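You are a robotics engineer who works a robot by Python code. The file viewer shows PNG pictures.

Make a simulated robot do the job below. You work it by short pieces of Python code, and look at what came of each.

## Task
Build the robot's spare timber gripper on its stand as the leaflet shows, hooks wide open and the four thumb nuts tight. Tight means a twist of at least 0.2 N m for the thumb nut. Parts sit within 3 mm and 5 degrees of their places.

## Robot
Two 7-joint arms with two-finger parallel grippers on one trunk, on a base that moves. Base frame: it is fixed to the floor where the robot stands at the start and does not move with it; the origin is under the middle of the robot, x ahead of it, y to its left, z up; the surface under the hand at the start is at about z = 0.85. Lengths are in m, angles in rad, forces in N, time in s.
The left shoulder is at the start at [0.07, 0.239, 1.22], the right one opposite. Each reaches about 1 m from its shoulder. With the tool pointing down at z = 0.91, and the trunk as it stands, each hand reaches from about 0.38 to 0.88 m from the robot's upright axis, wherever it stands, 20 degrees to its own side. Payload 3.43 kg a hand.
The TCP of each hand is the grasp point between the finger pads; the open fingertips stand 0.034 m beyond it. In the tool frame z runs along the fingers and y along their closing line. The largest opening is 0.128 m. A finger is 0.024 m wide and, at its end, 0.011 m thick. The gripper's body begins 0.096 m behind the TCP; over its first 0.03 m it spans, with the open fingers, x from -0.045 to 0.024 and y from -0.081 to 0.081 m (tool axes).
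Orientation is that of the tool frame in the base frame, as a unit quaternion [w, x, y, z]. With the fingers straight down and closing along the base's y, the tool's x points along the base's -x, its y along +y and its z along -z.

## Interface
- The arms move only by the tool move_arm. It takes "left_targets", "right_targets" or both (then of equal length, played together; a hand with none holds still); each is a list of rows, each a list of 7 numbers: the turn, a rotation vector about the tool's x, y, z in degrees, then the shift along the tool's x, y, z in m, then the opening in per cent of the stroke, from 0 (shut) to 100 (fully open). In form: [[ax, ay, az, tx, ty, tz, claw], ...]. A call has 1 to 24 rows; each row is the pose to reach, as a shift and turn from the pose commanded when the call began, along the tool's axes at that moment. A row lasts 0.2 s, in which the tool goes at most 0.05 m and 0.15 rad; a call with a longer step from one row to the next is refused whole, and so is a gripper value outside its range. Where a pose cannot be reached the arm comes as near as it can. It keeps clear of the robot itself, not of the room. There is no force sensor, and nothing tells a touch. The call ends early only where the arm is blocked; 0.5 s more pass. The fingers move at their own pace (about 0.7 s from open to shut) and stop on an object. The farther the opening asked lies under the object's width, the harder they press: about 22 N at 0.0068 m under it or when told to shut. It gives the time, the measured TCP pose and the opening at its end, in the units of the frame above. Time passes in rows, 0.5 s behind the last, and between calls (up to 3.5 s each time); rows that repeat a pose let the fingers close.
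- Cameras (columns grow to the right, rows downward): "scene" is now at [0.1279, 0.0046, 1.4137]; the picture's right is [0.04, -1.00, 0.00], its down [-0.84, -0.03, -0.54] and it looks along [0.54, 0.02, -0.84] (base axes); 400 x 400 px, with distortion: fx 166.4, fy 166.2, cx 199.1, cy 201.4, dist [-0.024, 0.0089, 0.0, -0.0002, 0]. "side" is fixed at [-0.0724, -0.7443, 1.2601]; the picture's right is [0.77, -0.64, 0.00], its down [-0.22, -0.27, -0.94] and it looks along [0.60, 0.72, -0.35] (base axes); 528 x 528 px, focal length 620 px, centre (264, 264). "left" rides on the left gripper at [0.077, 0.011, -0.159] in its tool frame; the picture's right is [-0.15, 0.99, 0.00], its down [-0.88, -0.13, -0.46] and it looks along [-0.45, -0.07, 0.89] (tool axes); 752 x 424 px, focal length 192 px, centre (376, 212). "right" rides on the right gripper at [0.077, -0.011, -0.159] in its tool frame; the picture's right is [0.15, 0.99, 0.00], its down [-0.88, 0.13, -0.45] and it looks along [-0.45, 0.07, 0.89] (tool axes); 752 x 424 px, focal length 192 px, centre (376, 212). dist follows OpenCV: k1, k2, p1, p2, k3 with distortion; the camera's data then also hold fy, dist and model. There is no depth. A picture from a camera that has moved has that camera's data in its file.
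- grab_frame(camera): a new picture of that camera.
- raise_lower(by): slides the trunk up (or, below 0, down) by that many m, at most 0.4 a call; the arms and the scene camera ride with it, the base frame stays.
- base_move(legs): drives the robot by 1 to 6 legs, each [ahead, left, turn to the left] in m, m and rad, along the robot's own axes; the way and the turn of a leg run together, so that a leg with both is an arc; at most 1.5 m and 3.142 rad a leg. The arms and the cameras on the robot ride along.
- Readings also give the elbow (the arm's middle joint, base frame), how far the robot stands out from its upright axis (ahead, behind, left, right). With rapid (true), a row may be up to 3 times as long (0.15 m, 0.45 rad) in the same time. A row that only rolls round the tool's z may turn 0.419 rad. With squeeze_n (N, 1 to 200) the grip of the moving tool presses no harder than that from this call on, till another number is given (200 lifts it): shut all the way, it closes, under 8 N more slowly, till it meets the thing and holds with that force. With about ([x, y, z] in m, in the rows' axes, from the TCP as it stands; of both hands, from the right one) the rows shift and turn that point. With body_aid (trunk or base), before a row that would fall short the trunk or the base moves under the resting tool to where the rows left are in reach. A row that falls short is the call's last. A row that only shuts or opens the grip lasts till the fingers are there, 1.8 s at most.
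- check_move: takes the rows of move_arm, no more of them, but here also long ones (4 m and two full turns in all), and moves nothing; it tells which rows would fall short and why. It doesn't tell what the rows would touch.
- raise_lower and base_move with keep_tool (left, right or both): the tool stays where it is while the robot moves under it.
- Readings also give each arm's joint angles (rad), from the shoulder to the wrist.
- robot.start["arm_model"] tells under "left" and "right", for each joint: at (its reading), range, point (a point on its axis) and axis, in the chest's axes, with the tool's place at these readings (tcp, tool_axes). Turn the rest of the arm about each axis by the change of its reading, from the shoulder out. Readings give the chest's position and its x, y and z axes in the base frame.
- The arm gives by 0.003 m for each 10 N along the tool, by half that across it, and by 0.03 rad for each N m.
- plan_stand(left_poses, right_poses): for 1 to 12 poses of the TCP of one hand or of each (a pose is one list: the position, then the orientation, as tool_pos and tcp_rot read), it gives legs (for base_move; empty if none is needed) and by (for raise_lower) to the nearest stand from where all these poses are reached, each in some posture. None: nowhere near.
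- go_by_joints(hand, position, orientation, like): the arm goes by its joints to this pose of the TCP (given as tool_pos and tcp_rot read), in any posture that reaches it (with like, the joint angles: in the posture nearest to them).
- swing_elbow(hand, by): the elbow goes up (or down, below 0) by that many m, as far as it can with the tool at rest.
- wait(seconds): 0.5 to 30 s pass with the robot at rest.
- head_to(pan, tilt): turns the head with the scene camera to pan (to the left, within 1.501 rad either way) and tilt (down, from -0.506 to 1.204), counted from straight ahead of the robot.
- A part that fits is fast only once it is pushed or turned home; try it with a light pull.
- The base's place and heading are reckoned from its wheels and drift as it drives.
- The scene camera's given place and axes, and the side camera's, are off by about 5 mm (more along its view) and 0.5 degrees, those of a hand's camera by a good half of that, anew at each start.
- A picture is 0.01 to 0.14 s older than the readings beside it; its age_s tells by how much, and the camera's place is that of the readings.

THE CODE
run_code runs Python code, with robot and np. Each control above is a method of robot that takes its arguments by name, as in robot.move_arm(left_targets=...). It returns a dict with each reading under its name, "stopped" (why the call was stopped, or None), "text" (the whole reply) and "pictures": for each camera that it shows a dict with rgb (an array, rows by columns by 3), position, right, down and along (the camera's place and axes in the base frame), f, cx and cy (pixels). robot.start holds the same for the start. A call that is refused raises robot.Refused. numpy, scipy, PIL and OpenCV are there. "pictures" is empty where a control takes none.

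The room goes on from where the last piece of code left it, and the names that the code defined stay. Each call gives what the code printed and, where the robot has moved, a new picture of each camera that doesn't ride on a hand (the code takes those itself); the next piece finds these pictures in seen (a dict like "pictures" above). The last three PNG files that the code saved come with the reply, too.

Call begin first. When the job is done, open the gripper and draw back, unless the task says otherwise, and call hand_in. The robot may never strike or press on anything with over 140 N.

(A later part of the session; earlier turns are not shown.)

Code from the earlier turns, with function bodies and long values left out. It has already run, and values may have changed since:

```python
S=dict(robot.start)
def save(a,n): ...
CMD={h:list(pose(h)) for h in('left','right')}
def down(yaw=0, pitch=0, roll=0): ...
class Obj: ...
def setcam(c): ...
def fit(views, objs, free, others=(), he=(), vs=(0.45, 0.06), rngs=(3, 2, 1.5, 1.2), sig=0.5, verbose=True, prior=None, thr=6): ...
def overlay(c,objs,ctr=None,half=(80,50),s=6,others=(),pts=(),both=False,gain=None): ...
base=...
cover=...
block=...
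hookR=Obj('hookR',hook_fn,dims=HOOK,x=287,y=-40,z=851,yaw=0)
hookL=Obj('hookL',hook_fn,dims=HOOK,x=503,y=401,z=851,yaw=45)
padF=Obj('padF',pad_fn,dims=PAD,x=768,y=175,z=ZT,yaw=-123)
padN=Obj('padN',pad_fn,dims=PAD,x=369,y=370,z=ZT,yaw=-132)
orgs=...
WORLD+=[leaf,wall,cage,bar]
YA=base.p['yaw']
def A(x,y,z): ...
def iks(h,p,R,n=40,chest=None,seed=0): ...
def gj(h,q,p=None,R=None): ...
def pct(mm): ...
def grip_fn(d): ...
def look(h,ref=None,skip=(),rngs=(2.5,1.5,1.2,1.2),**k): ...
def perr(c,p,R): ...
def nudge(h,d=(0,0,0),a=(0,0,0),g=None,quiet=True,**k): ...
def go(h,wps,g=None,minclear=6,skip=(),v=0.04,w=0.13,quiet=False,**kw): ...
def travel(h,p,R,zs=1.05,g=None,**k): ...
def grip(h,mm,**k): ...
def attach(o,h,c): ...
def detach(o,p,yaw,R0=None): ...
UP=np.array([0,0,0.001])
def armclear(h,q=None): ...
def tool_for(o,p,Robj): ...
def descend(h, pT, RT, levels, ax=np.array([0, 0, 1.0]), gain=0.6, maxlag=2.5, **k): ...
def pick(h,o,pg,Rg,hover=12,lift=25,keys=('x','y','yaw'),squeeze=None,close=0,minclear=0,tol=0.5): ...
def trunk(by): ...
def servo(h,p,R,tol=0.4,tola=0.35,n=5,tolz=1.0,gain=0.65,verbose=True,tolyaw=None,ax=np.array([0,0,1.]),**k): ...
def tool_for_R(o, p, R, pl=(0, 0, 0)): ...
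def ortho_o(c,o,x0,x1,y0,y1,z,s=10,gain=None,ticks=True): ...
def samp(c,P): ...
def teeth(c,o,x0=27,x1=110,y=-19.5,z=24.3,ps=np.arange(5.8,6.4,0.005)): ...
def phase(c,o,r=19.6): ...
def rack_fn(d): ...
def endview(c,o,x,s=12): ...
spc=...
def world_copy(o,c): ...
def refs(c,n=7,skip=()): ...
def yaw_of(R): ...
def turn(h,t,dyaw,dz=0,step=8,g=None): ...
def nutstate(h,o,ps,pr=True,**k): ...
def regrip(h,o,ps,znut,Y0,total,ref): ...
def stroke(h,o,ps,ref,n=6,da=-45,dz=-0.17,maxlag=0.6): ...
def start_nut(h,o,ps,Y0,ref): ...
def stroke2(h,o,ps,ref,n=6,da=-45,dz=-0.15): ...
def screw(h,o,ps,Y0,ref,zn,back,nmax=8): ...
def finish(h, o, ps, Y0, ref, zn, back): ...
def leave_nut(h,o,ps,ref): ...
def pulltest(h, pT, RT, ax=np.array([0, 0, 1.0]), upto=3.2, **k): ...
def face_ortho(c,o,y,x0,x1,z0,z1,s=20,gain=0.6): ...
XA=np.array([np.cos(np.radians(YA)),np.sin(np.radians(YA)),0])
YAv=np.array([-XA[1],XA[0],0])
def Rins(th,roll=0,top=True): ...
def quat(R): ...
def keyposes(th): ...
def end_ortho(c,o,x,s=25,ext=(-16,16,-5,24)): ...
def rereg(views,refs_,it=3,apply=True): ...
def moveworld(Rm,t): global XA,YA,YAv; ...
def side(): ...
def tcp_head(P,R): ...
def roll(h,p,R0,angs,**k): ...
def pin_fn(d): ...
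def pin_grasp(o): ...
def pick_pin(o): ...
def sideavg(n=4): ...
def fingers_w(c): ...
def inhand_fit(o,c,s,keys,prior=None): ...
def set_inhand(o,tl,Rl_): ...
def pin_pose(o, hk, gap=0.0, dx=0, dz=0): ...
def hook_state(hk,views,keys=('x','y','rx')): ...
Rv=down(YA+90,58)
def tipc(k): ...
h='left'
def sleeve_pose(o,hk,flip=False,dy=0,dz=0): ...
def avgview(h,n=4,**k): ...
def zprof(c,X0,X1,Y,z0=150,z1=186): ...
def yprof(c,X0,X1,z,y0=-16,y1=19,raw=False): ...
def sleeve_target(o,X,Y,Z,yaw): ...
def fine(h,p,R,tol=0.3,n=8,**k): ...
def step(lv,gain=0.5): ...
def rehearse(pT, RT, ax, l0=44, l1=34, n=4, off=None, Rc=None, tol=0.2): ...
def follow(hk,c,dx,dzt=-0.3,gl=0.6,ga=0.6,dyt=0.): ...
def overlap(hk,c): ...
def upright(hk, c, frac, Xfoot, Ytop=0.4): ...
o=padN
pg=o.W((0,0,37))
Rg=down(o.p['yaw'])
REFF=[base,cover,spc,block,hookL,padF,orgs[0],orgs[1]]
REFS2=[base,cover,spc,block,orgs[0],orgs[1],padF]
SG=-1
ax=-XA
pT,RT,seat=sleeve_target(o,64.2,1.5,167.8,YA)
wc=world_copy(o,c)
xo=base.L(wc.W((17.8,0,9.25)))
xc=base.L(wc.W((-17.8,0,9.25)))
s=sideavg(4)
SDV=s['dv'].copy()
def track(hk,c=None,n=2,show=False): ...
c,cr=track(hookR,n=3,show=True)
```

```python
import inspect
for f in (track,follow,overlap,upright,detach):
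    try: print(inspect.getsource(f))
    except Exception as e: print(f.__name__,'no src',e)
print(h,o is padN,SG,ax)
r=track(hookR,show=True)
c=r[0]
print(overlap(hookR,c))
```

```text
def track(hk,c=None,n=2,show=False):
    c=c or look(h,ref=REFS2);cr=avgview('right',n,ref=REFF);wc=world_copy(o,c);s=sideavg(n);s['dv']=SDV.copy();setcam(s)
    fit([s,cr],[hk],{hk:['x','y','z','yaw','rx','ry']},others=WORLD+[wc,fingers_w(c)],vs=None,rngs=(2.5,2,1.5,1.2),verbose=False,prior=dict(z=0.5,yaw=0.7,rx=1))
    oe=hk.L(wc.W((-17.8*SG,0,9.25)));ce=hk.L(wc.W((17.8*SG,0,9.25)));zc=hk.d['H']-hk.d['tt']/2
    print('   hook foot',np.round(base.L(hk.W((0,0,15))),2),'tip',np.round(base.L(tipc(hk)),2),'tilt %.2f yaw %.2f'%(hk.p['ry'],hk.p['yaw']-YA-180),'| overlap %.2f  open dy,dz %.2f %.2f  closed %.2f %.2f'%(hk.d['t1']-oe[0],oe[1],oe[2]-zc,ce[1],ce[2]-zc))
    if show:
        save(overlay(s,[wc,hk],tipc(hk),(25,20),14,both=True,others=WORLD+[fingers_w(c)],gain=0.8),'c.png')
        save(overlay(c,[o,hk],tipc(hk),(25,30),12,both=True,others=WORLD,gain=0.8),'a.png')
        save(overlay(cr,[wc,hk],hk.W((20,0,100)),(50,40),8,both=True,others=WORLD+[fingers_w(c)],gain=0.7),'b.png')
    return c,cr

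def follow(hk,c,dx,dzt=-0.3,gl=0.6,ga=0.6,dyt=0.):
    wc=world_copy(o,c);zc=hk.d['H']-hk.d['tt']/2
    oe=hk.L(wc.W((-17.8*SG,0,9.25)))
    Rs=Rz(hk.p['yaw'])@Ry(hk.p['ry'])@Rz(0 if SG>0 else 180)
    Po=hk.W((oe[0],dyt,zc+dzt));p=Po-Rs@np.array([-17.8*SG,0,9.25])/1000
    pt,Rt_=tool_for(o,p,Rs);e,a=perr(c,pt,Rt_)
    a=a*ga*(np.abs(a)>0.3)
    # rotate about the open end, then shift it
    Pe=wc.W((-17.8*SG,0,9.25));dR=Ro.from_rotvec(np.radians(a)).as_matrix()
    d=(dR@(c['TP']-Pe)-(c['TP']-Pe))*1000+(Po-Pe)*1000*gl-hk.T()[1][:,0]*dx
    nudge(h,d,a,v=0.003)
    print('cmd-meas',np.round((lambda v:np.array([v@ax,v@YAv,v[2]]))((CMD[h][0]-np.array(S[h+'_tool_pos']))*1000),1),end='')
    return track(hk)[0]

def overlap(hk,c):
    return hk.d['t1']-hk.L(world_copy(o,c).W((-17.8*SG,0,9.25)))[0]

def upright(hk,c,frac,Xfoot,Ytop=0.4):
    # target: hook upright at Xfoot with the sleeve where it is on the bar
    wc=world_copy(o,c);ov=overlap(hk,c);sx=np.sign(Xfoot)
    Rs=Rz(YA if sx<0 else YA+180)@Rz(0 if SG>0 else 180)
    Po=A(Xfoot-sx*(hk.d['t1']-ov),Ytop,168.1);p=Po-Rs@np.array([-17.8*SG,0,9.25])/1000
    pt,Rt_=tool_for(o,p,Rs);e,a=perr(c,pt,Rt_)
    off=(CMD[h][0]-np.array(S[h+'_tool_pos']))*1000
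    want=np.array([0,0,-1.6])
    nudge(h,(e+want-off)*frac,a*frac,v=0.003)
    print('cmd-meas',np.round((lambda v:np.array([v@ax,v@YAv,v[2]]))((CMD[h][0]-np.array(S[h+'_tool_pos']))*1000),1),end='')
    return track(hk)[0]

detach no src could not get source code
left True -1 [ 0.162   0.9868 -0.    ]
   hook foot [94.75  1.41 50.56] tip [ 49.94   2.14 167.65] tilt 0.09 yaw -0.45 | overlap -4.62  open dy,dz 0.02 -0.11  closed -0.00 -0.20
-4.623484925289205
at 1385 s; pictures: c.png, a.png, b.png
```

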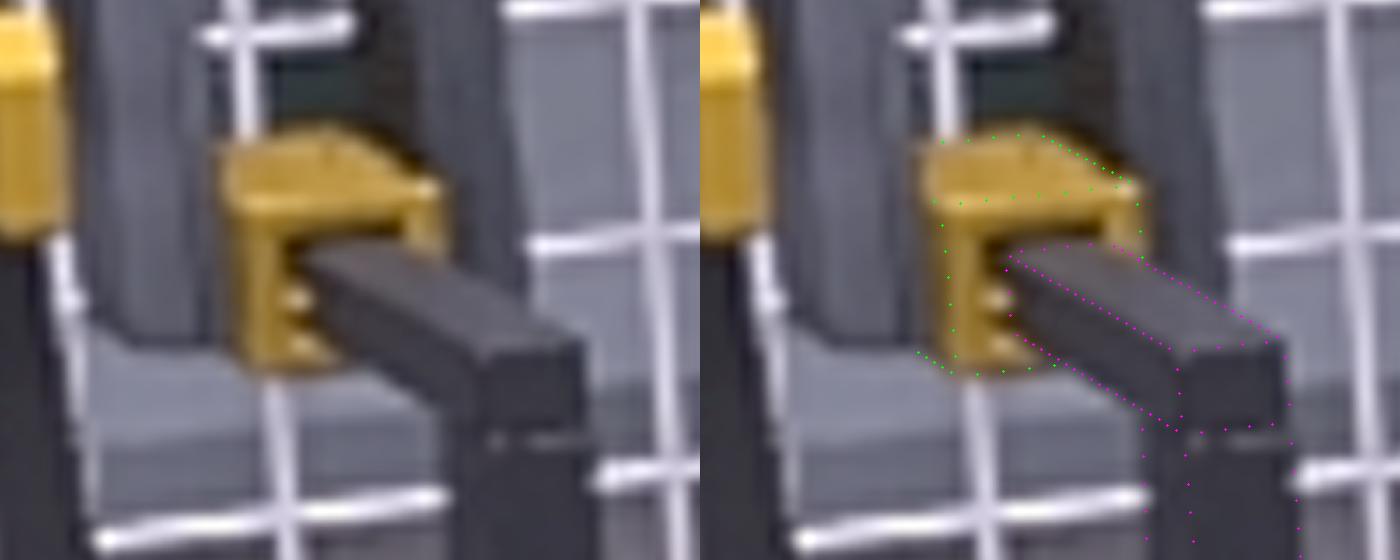

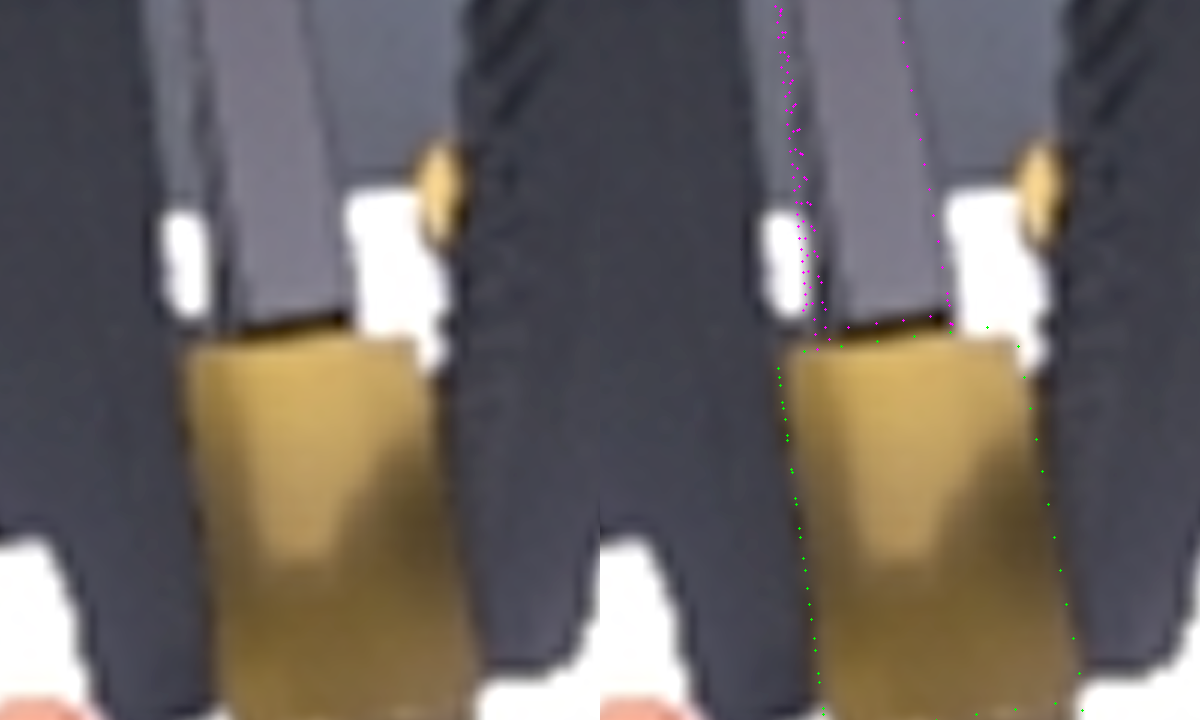

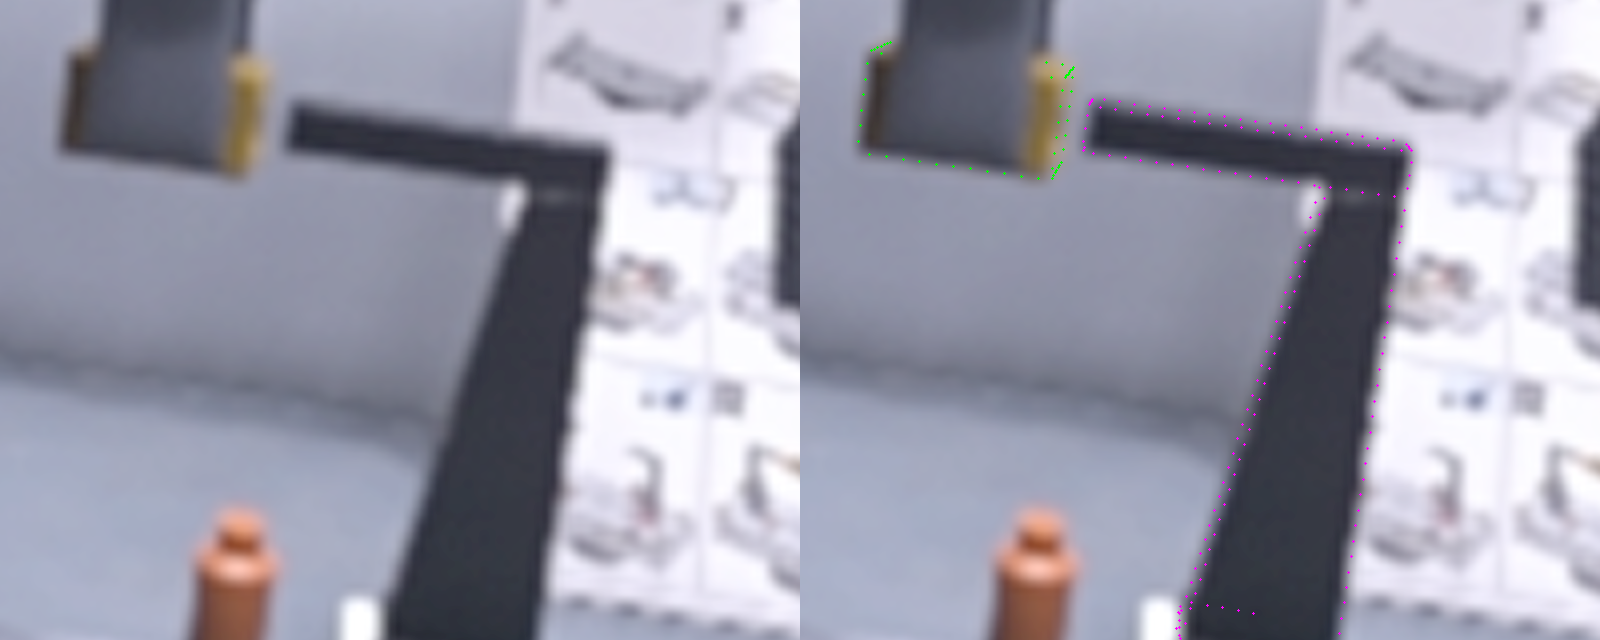

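```python
def lagx(): return -((CMD[h][0]-np.array(S[h+'_tool_pos']))@ax*1000)
for k in range(6):
    c=follow(hookR,c,1.5,gl=0.5,ga=0.4,dzt=0)
    if hookR.p['ry']<-2.2 or lagx()>2.5: break
c=track(hookR,show=True)[0]
```

```text
cmd-meas [-1.9 -1.  -1. ]   hook foot [94.74  1.42 50.57] tip [ 49.96   2.13 167.68] tilt 0.08 yaw -0.46 | overlap -4.05  open dy,dz -0.45 -0.48  closed -0.46 -0.62
cmd-meas [ 0.3  0.3 -1.5]   hook foot [94.75  1.41 50.58] tip [ 49.95   2.16 167.68] tilt 0.08 yaw -0.51 | overlap -1.24  open dy,dz 0.90 0.59  closed 0.92 0.51
cmd-meas [-0.4 -0.2 -0.1]   hook foot [94.81  1.38 50.58] tip [ 50.02   2.16 167.68] tilt 0.08 yaw -0.49 | overlap 0.07  open dy,dz 0.39 -0.79  closed 0.43 -0.91
cmd-meas [-0.5  1.  -1.5]   hook foot [94.81  1.38 50.59] tip [ 50.05   2.3  167.7 ] tilt 0.06 yaw -0.59 | overlap 0.94  open dy,dz 0.57 0.07  closed 0.62 -0.03
cmd-meas [-1.7  1.1 -1.1]   hook foot [94.86  1.38 50.69] tip [ 51.43   2.41 168.3 ] tilt -0.58 yaw -0.70 | overlap 1.07  open dy,dz 0.76 -0.62  closed 0.90 -1.13
cmd-meas [-0.6  0.7 -1.8]   hook foot [95.02  1.38 50.79] tip [ 52.94   2.74 168.88] tilt -1.24 yaw -0.79 | overlap 0.99  open dy,dz 0.58 -0.52  closed 0.76 -1.22
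   hook foot [95.01  1.38 50.8 ] tip [ 52.98   2.75 168.91] tilt -1.26 yaw -0.81 | overlap 0.96  open dy,dz 0.59 -0.55  closed 0.78 -1.26
at 1389 s; pictures: scene, side, c.png, a.png, b.png
```

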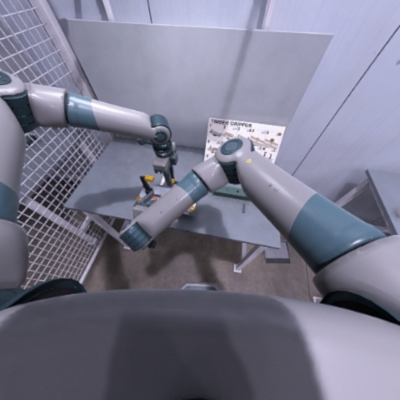

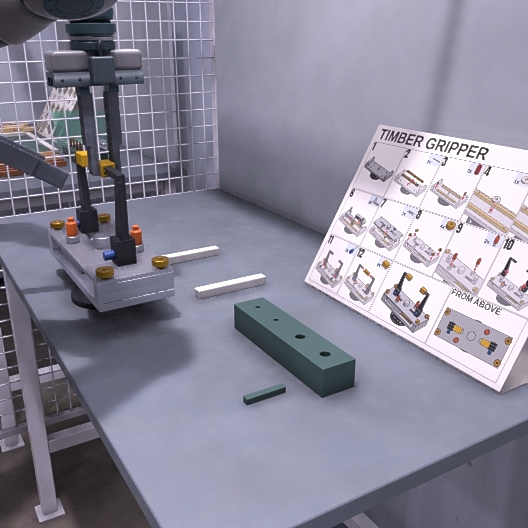

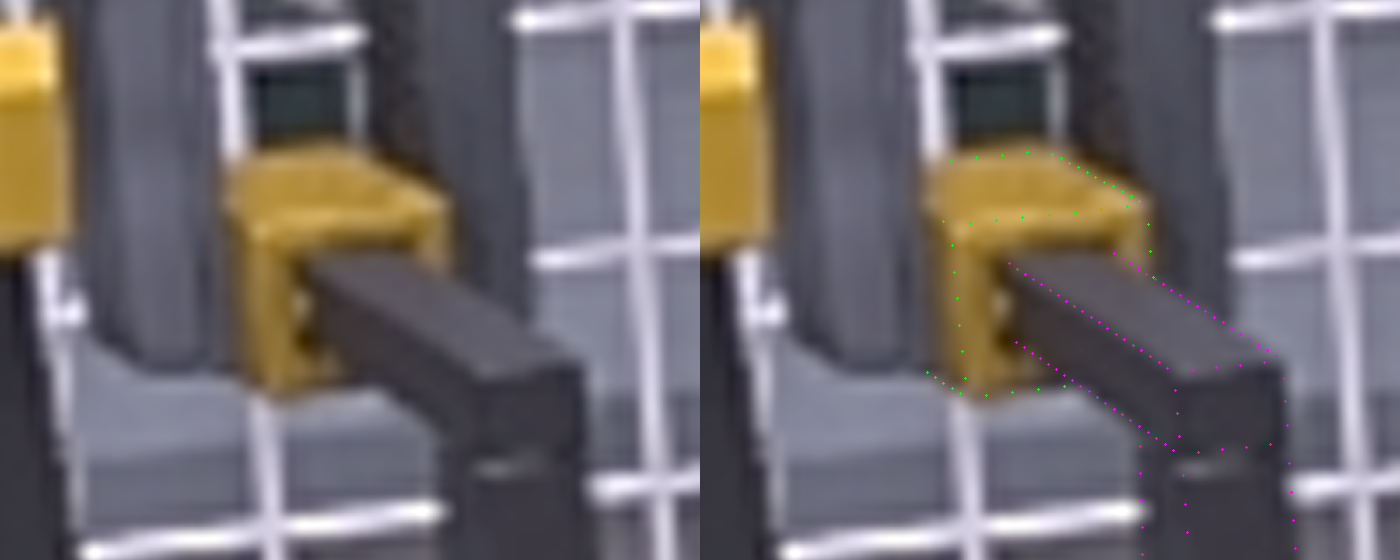

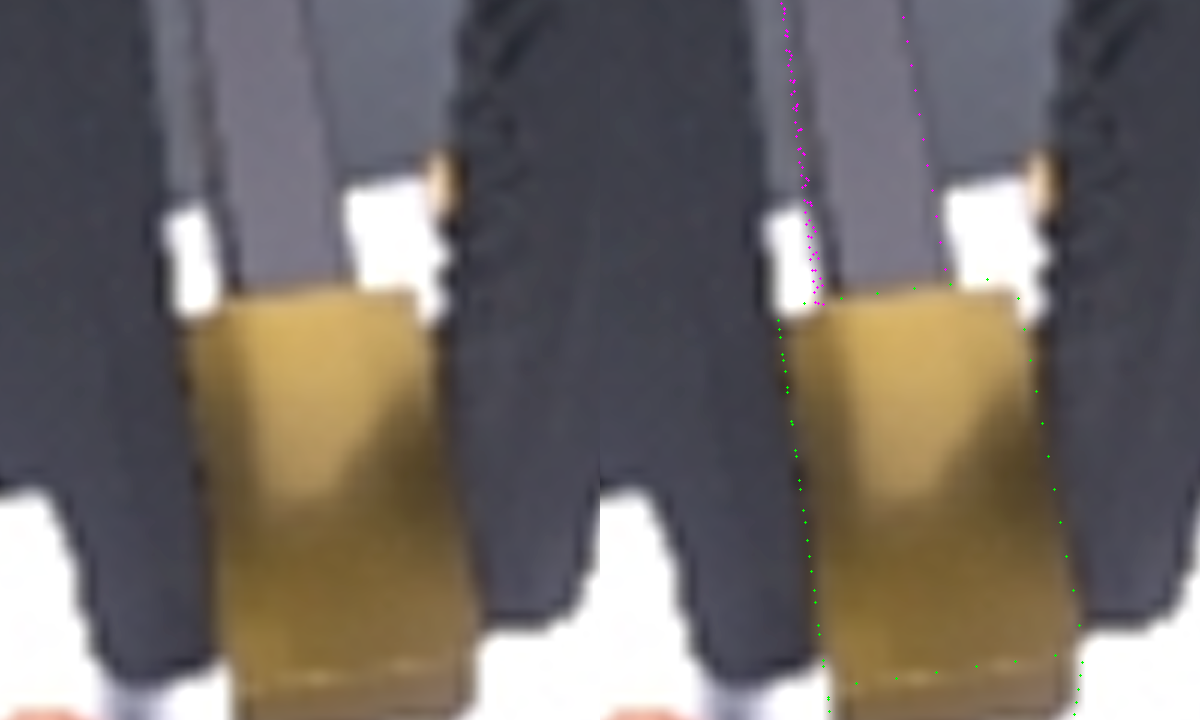

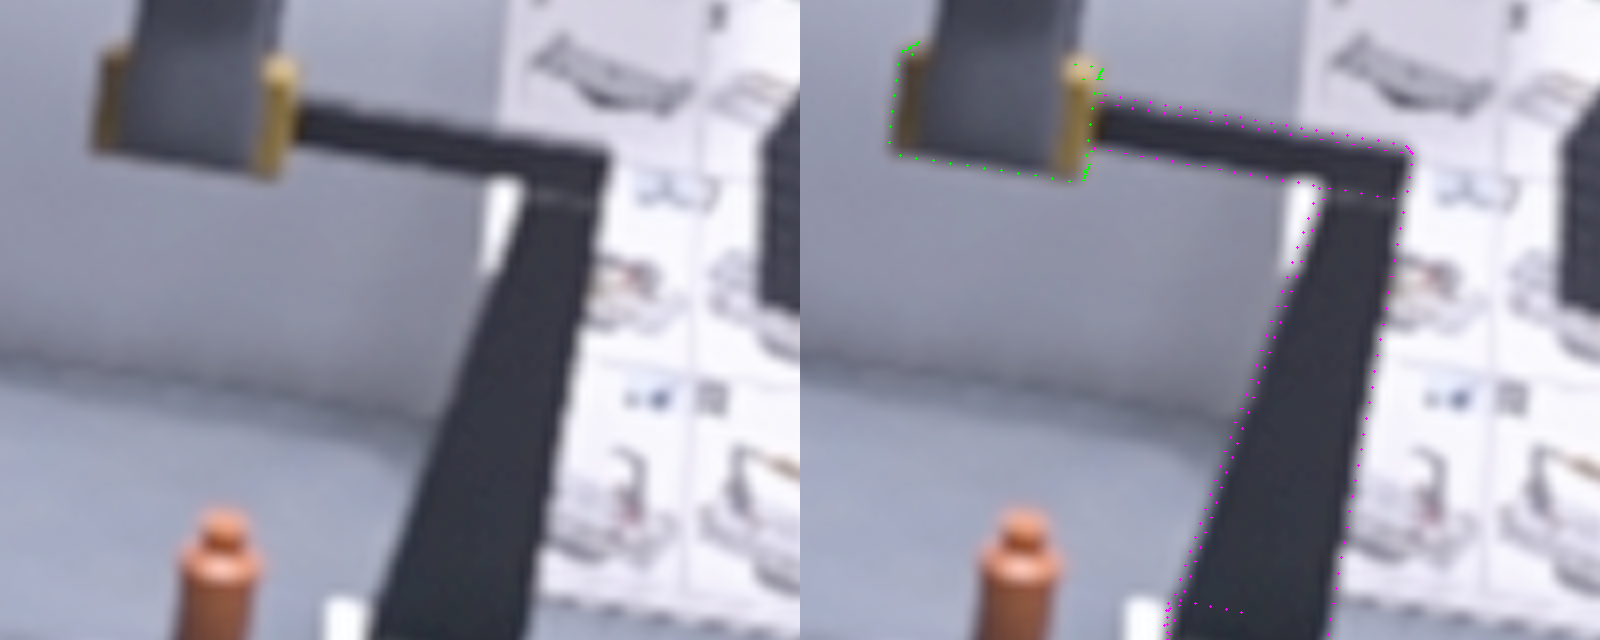

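```python
c=follow(hookR,c,0.3,gl=0.9,ga=0.4,dzt=0)
for k in range(3):
    c=follow(hookR,c,1.0,gl=0.7,ga=0.4,dzt=0)
    if hookR.p['ry']<-2.4 or lagx()>2.5: break
c=track(hookR,show=True)[0]
```

```text
cmd-meas [-0.9  1.1 -1.3]   hook foot [95.    1.31 50.76] tip [ 53.12   3.18 168.92] tilt -1.33 yaw -0.81 | overlap 1.04  open dy,dz 0.77 -0.41  closed 0.96 -1.00
cmd-meas [-0.5  1.7 -1.7]   hook foot [95.47  1.24 50.89] tip [ 54.15   3.09 169.24] tilt -1.60 yaw -0.43 | overlap 1.04  open dy,dz 0.58 -0.50  closed 0.50 -0.75
cmd-meas [-1.2  1.6 -1.7]   hook foot [95.59  1.42 50.98] tip [ 54.48   3.47 169.41] tilt -1.71 yaw -0.39 | overlap 1.18  open dy,dz 0.34 -0.32  closed 0.21 -0.61
cmd-meas [-1.1  1.1 -0.1]   hook foot [95.61  1.42 50.91] tip [ 54.73   4.   169.41] tilt -1.81 yaw -0.51 | overlap 1.37  open dy,dz 0.77 -0.60  closed 0.65 -0.87
   hook foot [95.63  1.4  50.91] tip [ 54.75   4.04 169.4 ] tilt -1.81 yaw -0.56 | overlap 1.36  open dy,dz 0.82 -0.59  closed 0.74 -0.86
at 1391 s; pictures: scene, side, c.png, a.png, b.png
```

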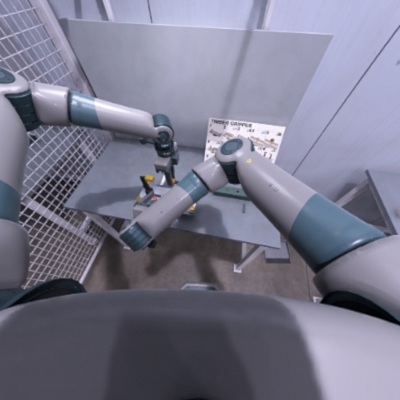

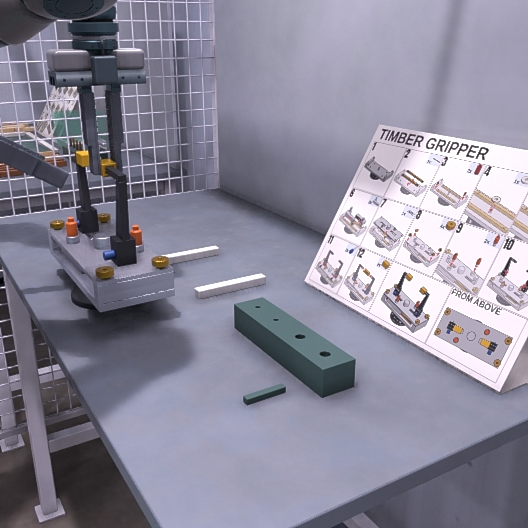

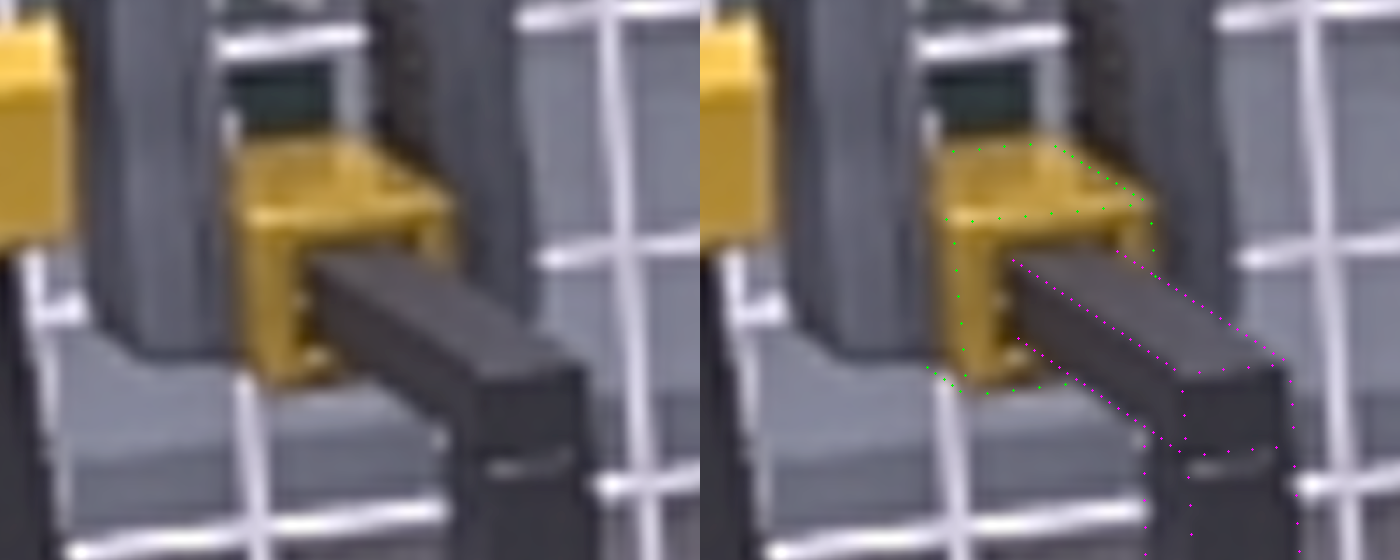

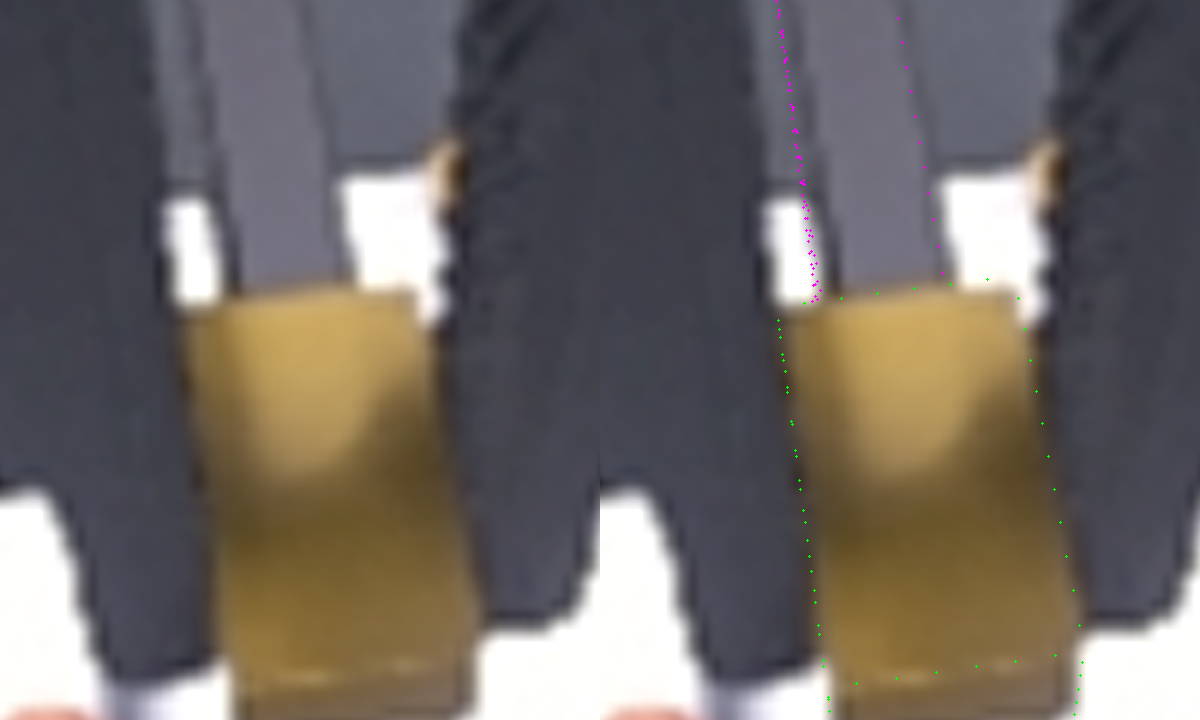

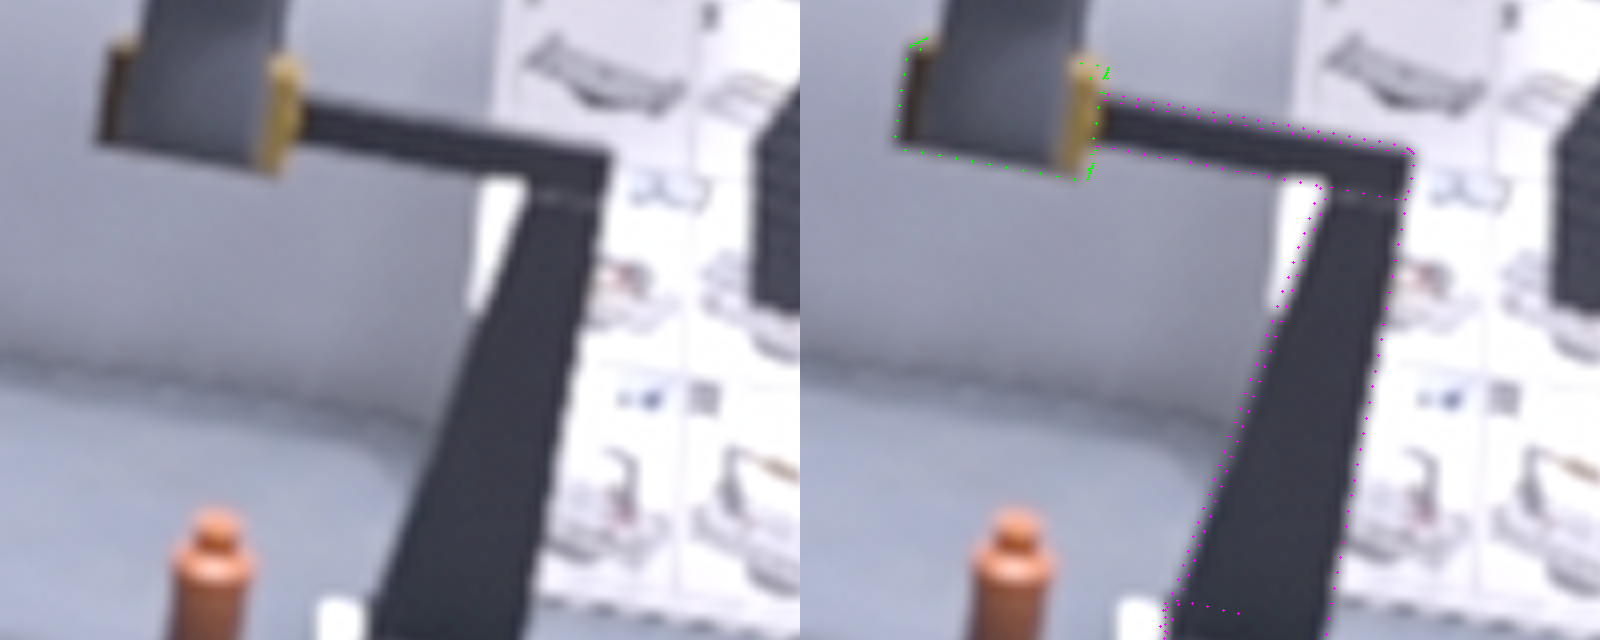

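```python
nudge(h,-YAv*1.5,v=0.003);c=track(hookR)[0]
for k in range(4):
    c=follow(hookR,c,1.2,gl=0.4,ga=0.4,dzt=-0.4,dyt=0.6)
    if hookR.p['ry']<-2.5 or lagx()>2.5: break
c=track(hookR,show=True)[0]
```

```text
hook foot [95.9   1.23 50.95] tip [ 55.46   4.05 169.59] tilt -2.03 yaw -0.48 | overlap 1.24  open dy,dz 0.81 -0.53  closed 0.67 -0.97
cmd-meas [-0.6  0.5 -2.9]   hook foot [96.22  1.17 51.09] tip [ 56.48   3.75 169.97] tilt -2.37 yaw -0.31 | overlap 1.63  open dy,dz 0.98 -0.11  closed 0.78 -0.38
cmd-meas [-1.6  0.7 -3.1]   hook foot [95.49  1.13 50.9 ] tip [ 53.62   3.43 169.06] tilt -1.33 yaw -0.47 | overlap 4.60  open dy,dz 0.71 0.95  closed 0.62 1.36
cmd-meas [-0.6  1.1 -1.8]   hook foot [95.4   1.14 50.86] tip [ 53.37   3.43 168.96] tilt -1.25 yaw -0.53 | overlap 8.07  open dy,dz 0.88 0.32  closed 0.79 0.59
cmd-meas [-0.2  0.5 -2.9]   hook foot [95.48  1.14 50.8 ] tip [ 52.88   3.49 168.69] tilt -0.98 yaw -0.64 | overlap 10.17  open dy,dz 0.85 0.81  closed 0.84 1.25
   hook foot [95.51  1.15 50.81] tip [ 52.86   3.5  168.68] tilt -0.96 yaw -0.66 | overlap 10.19  open dy,dz 0.85 0.82  closed 0.85 1.27
at 1394 s; pictures: scene, side, c.png, a.png, b.png
```

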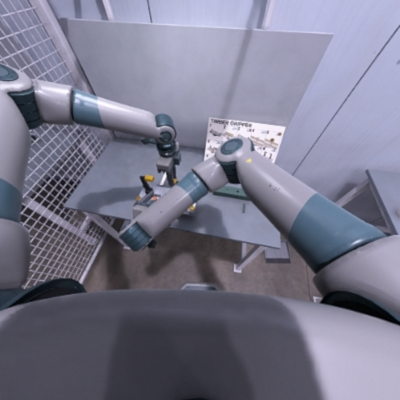

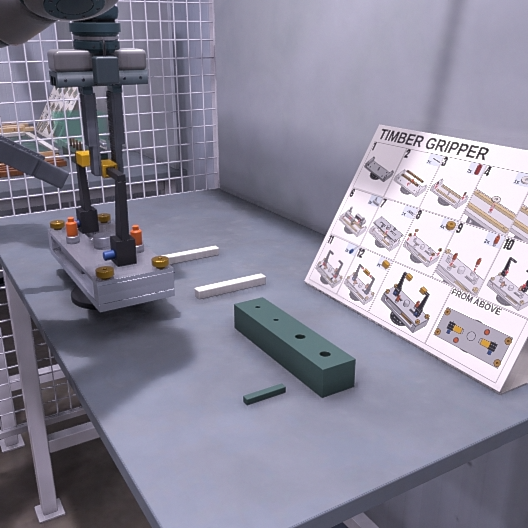

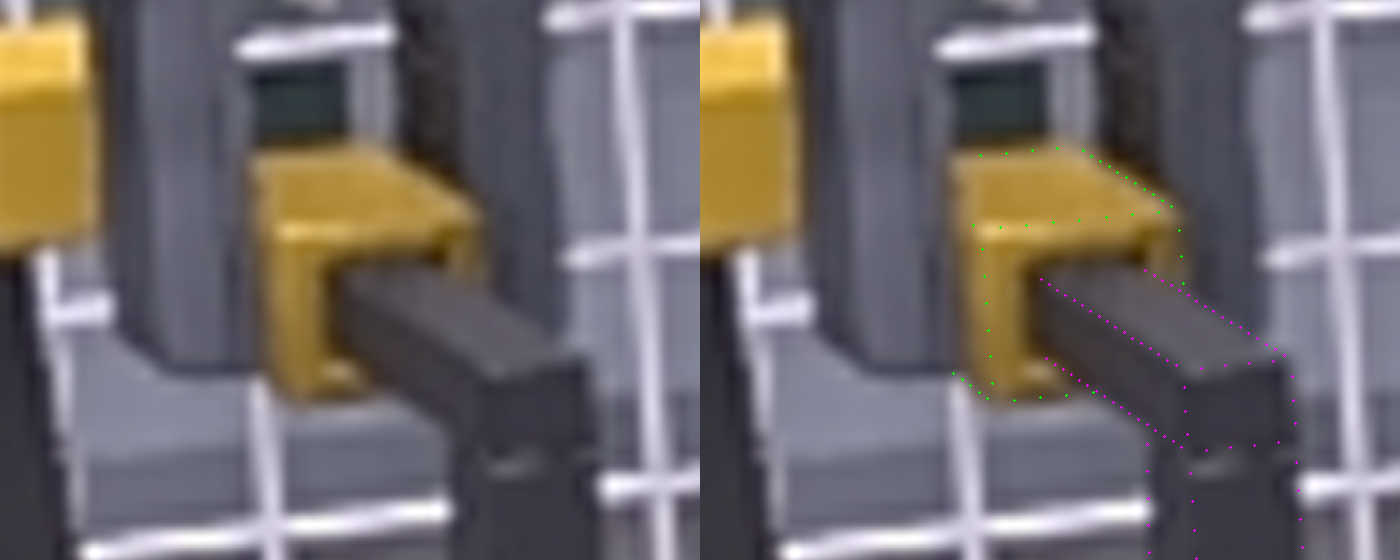

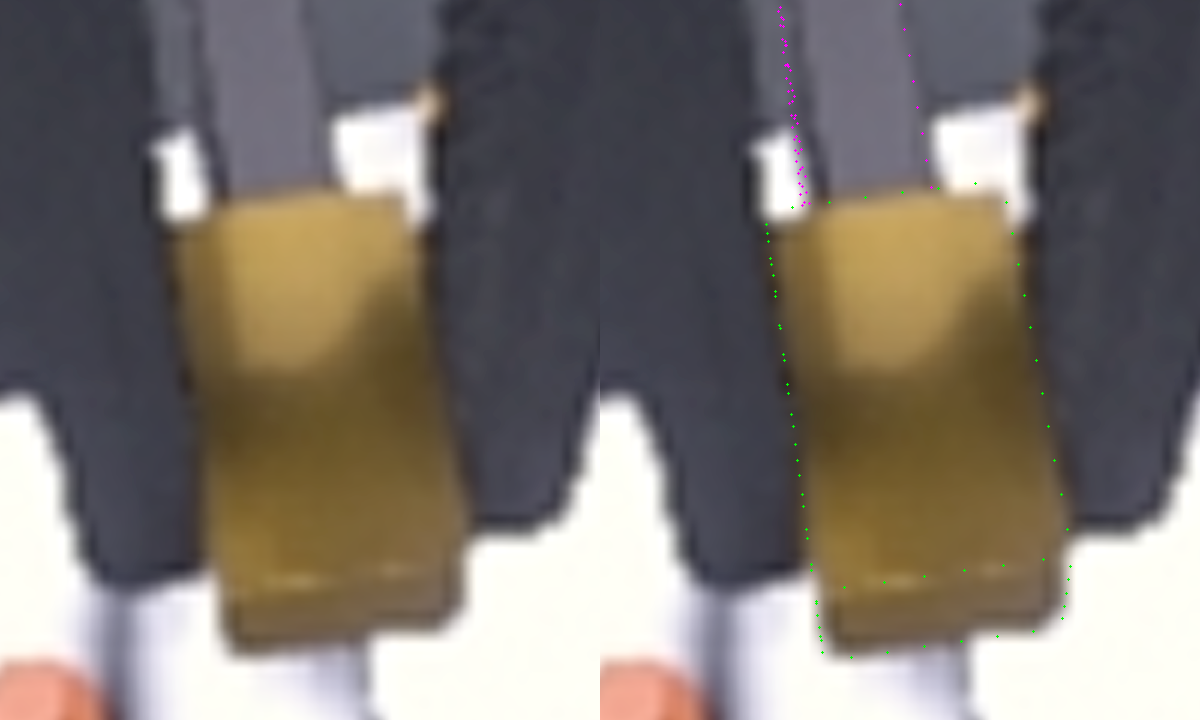

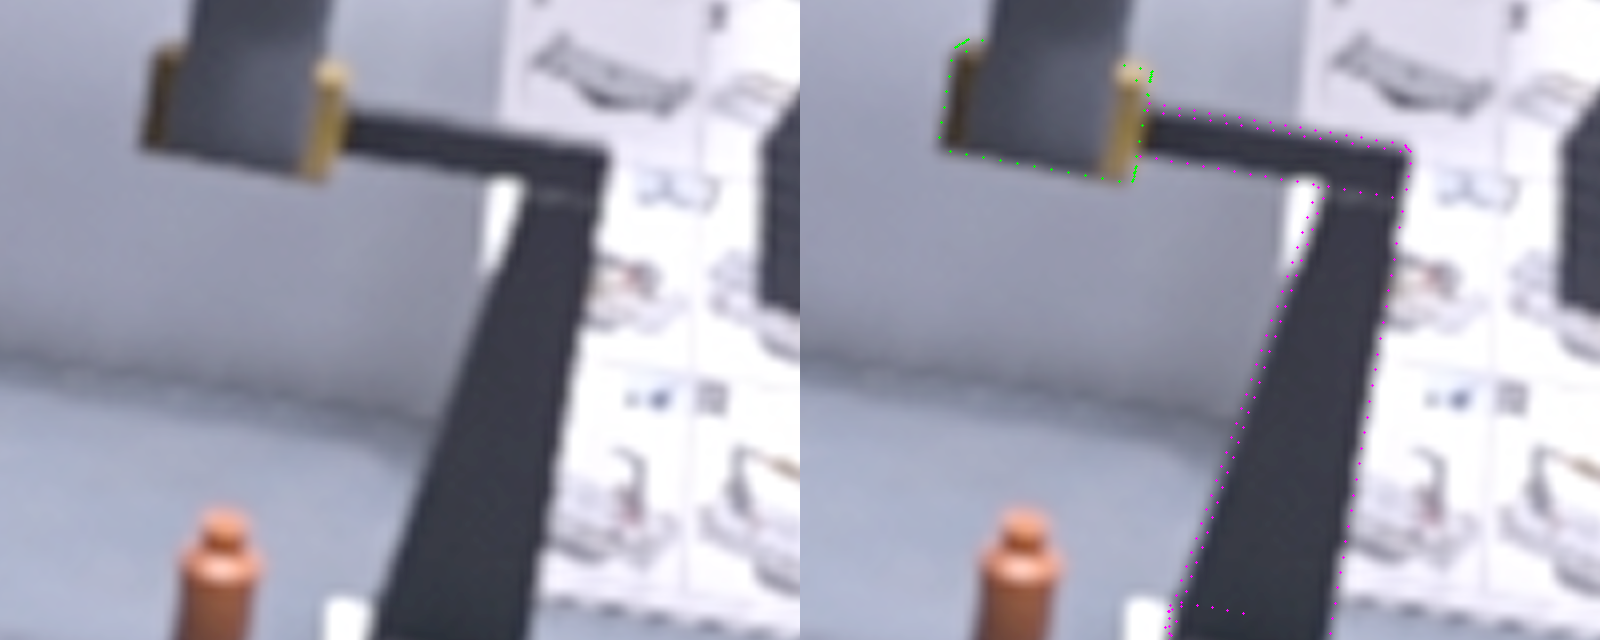

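```python
nudge(h,-YAv*1.2+np.array([0,0,0.5]),v=0.003);c=track(hookR)[0]
for k in range(7):
    c=follow(hookR,c,1.7,gl=0.4,ga=0.4,dzt=0.5,dyt=0.9)
    if hookR.p['ry']<-2.5 or lagx()>2.5: break
c=track(hookR,show=True)[0]
```

```text
hook foot [95.57  1.16 50.76] tip [ 52.66   3.52 168.54] tilt -0.82 yaw -0.75 | overlap 10.47  open dy,dz 1.39 0.32  closed 1.40 0.85
cmd-meas [ 0.5  1.2 -0.8]   hook foot [95.46  1.22 50.77] tip [ 53.66   2.76 168.96] tilt -1.37 yaw -0.60 | overlap 11.12  open dy,dz 1.15 0.54  closed 1.08 0.41
cmd-meas [-0.5  0.3 -0.9]   hook foot [95.47  1.23 50.83] tip [ 54.07   2.86 169.16] tilt -1.56 yaw -0.58 | overlap 11.41  open dy,dz 0.99 0.11  closed 0.93 -0.04
cmd-meas [ 0.5 -0.6 -1.4]   hook foot [95.52  1.2  50.84] tip [ 54.04   2.89 169.14] tilt -1.53 yaw -0.54 | overlap 13.19  open dy,dz 0.93 0.34  closed 0.84 0.26
cmd-meas [-0.2 -0.8 -1.3]   hook foot [95.66  1.24 50.87] tip [ 54.44   2.96 169.27] tilt -1.66 yaw -0.48 | overlap 15.58  open dy,dz 0.86 0.28  closed 0.74 0.10
cmd-meas [-0.9  0.6 -1.9]   hook foot [95.57  1.23 50.88] tip [ 54.13   2.95 169.19] tilt -1.54 yaw -0.51 | overlap 17.03  open dy,dz 1.05 0.33  closed 0.97 0.22
cmd-meas [-0.3  0.1 -0.9]   hook foot [95.72  1.27 50.94] tip [ 54.6    2.89 169.37] tilt -1.70 yaw -0.37 | overlap 17.85  open dy,dz 0.73 0.53  closed 0.53 0.37
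cmd-meas [-0.7  0.1 -2.1]   hook foot [96.09  1.38 51.01] tip [ 55.72   3.46 169.69] tilt -2.06 yaw -0.65 | overlap 17.99  open dy,dz 0.92 0.48  closed 0.89 0.08
   hook foot [96.11  1.38 51.02] tip [ 55.74   3.5  169.7 ] tilt -2.06 yaw -0.72 | overlap 17.98  open dy,dz 0.94 0.48  closed 0.95 0.08
at 1399 s; pictures: scene, side, c.png, a.png, b.png
```

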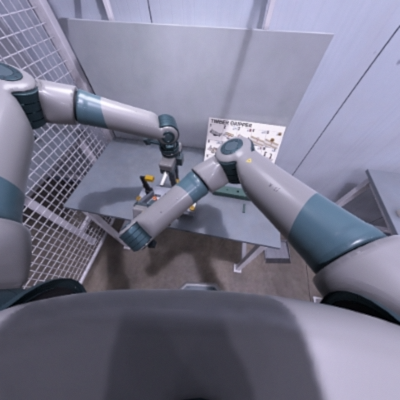

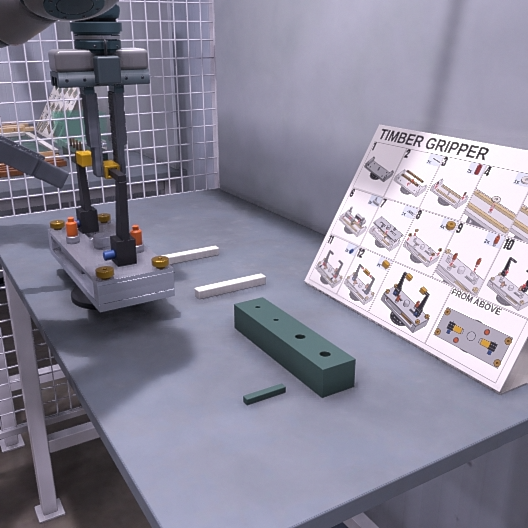

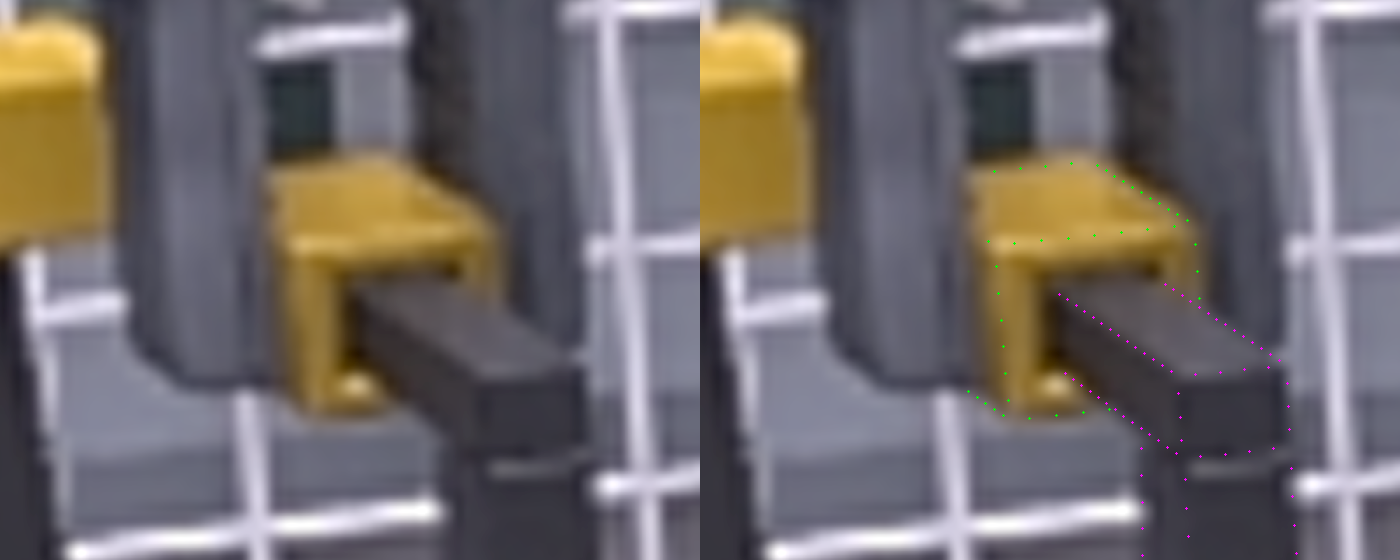

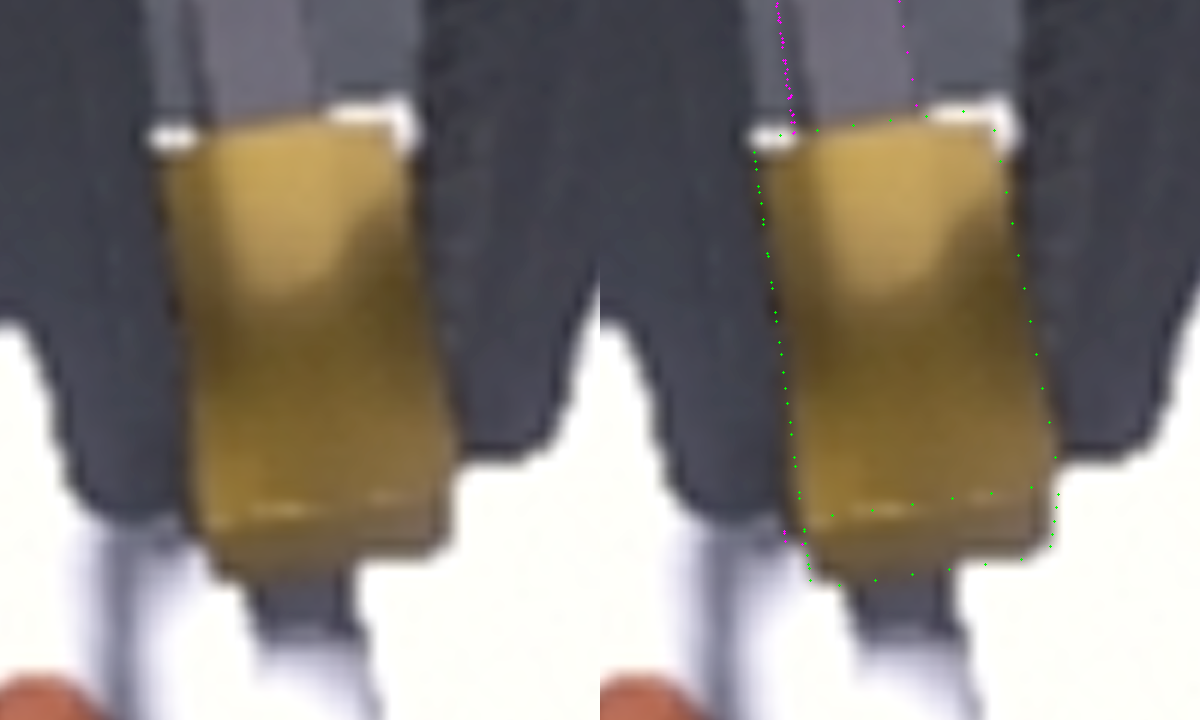

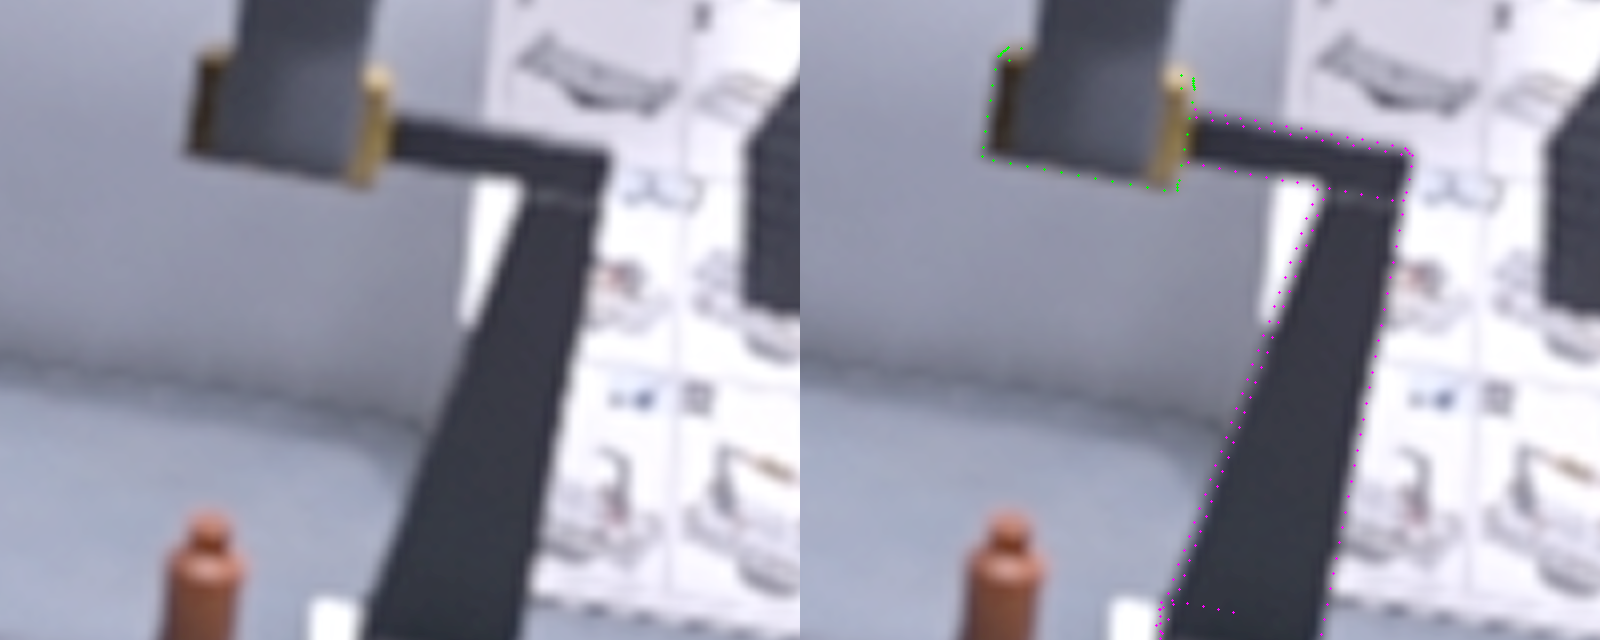

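```python
nudge(h,-YAv*0.8,v=0.003);c=track(hookR)[0]
for k in range(8):
    c=follow(hookR,c,1.6,gl=0.5,ga=0.4,dzt=0.0,dyt=1.0)
    if hookR.p['ry']<-2.7 or lagx()>2.8 or overlap(hookR,c)>30: break
c=track(hookR,show=True)[0]
```

```text
hook foot [95.69  1.16 50.91] tip [ 54.03   3.55 169.14] tilt -1.43 yaw -0.79 | overlap 21.19  open dy,dz 1.06 0.79  closed 1.11 0.71
cmd-meas [-0.2  0.5 -2.1]   hook foot [95.61  1.1  50.93] tip [ 54.06   3.05 169.2 ] tilt -1.49 yaw -0.81 | overlap 21.51  open dy,dz 1.33 0.59  closed 1.46 0.49
cmd-meas [-0.1  1.6 -1.7]   hook foot [95.62  1.13 50.8 ] tip [ 53.95   2.67 169.04] tilt -1.43 yaw -0.85 | overlap 23.83  open dy,dz 1.43 0.49  closed 1.54 0.39
cmd-meas [-1.6  1.6 -2. ]   hook foot [95.68  1.14 50.78] tip [ 53.92   2.64 168.99] tilt -1.39 yaw -0.81 | overlap 24.03  open dy,dz 1.31 0.47  closed 1.39 0.38
cmd-meas [-0.3  1.1 -1.6]   hook foot [95.68  1.13 50.73] tip [ 53.27   3.12 168.7 ] tilt -1.07 yaw -1.27 | overlap 27.83  open dy,dz 1.18 0.35  closed 1.54 0.44
cmd-meas [-1.1  1.3 -1.3]   hook foot [95.71  1.15 50.7 ] tip [ 52.94   3.2  168.54] tilt -0.89 yaw -1.45 | overlap 28.96  open dy,dz 1.19 0.09  closed 1.66 0.30
cmd-meas [ 0.3  0.  -2.2]   hook foot [95.82  1.09 50.7 ] tip [ 52.36   3.79 168.27] tilt -0.55 yaw -1.63 | overlap 31.80  open dy,dz 1.19 0.12  closed 1.49 0.52
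   hook foot [95.81  1.05 50.72] tip [ 52.39   3.9  168.3 ] tilt -0.56 yaw -1.73 | overlap 31.78  open dy,dz 1.26 0.09  closed 1.62 0.48
at 1404 s; pictures: scene, side, c.png, a.png, b.png
```

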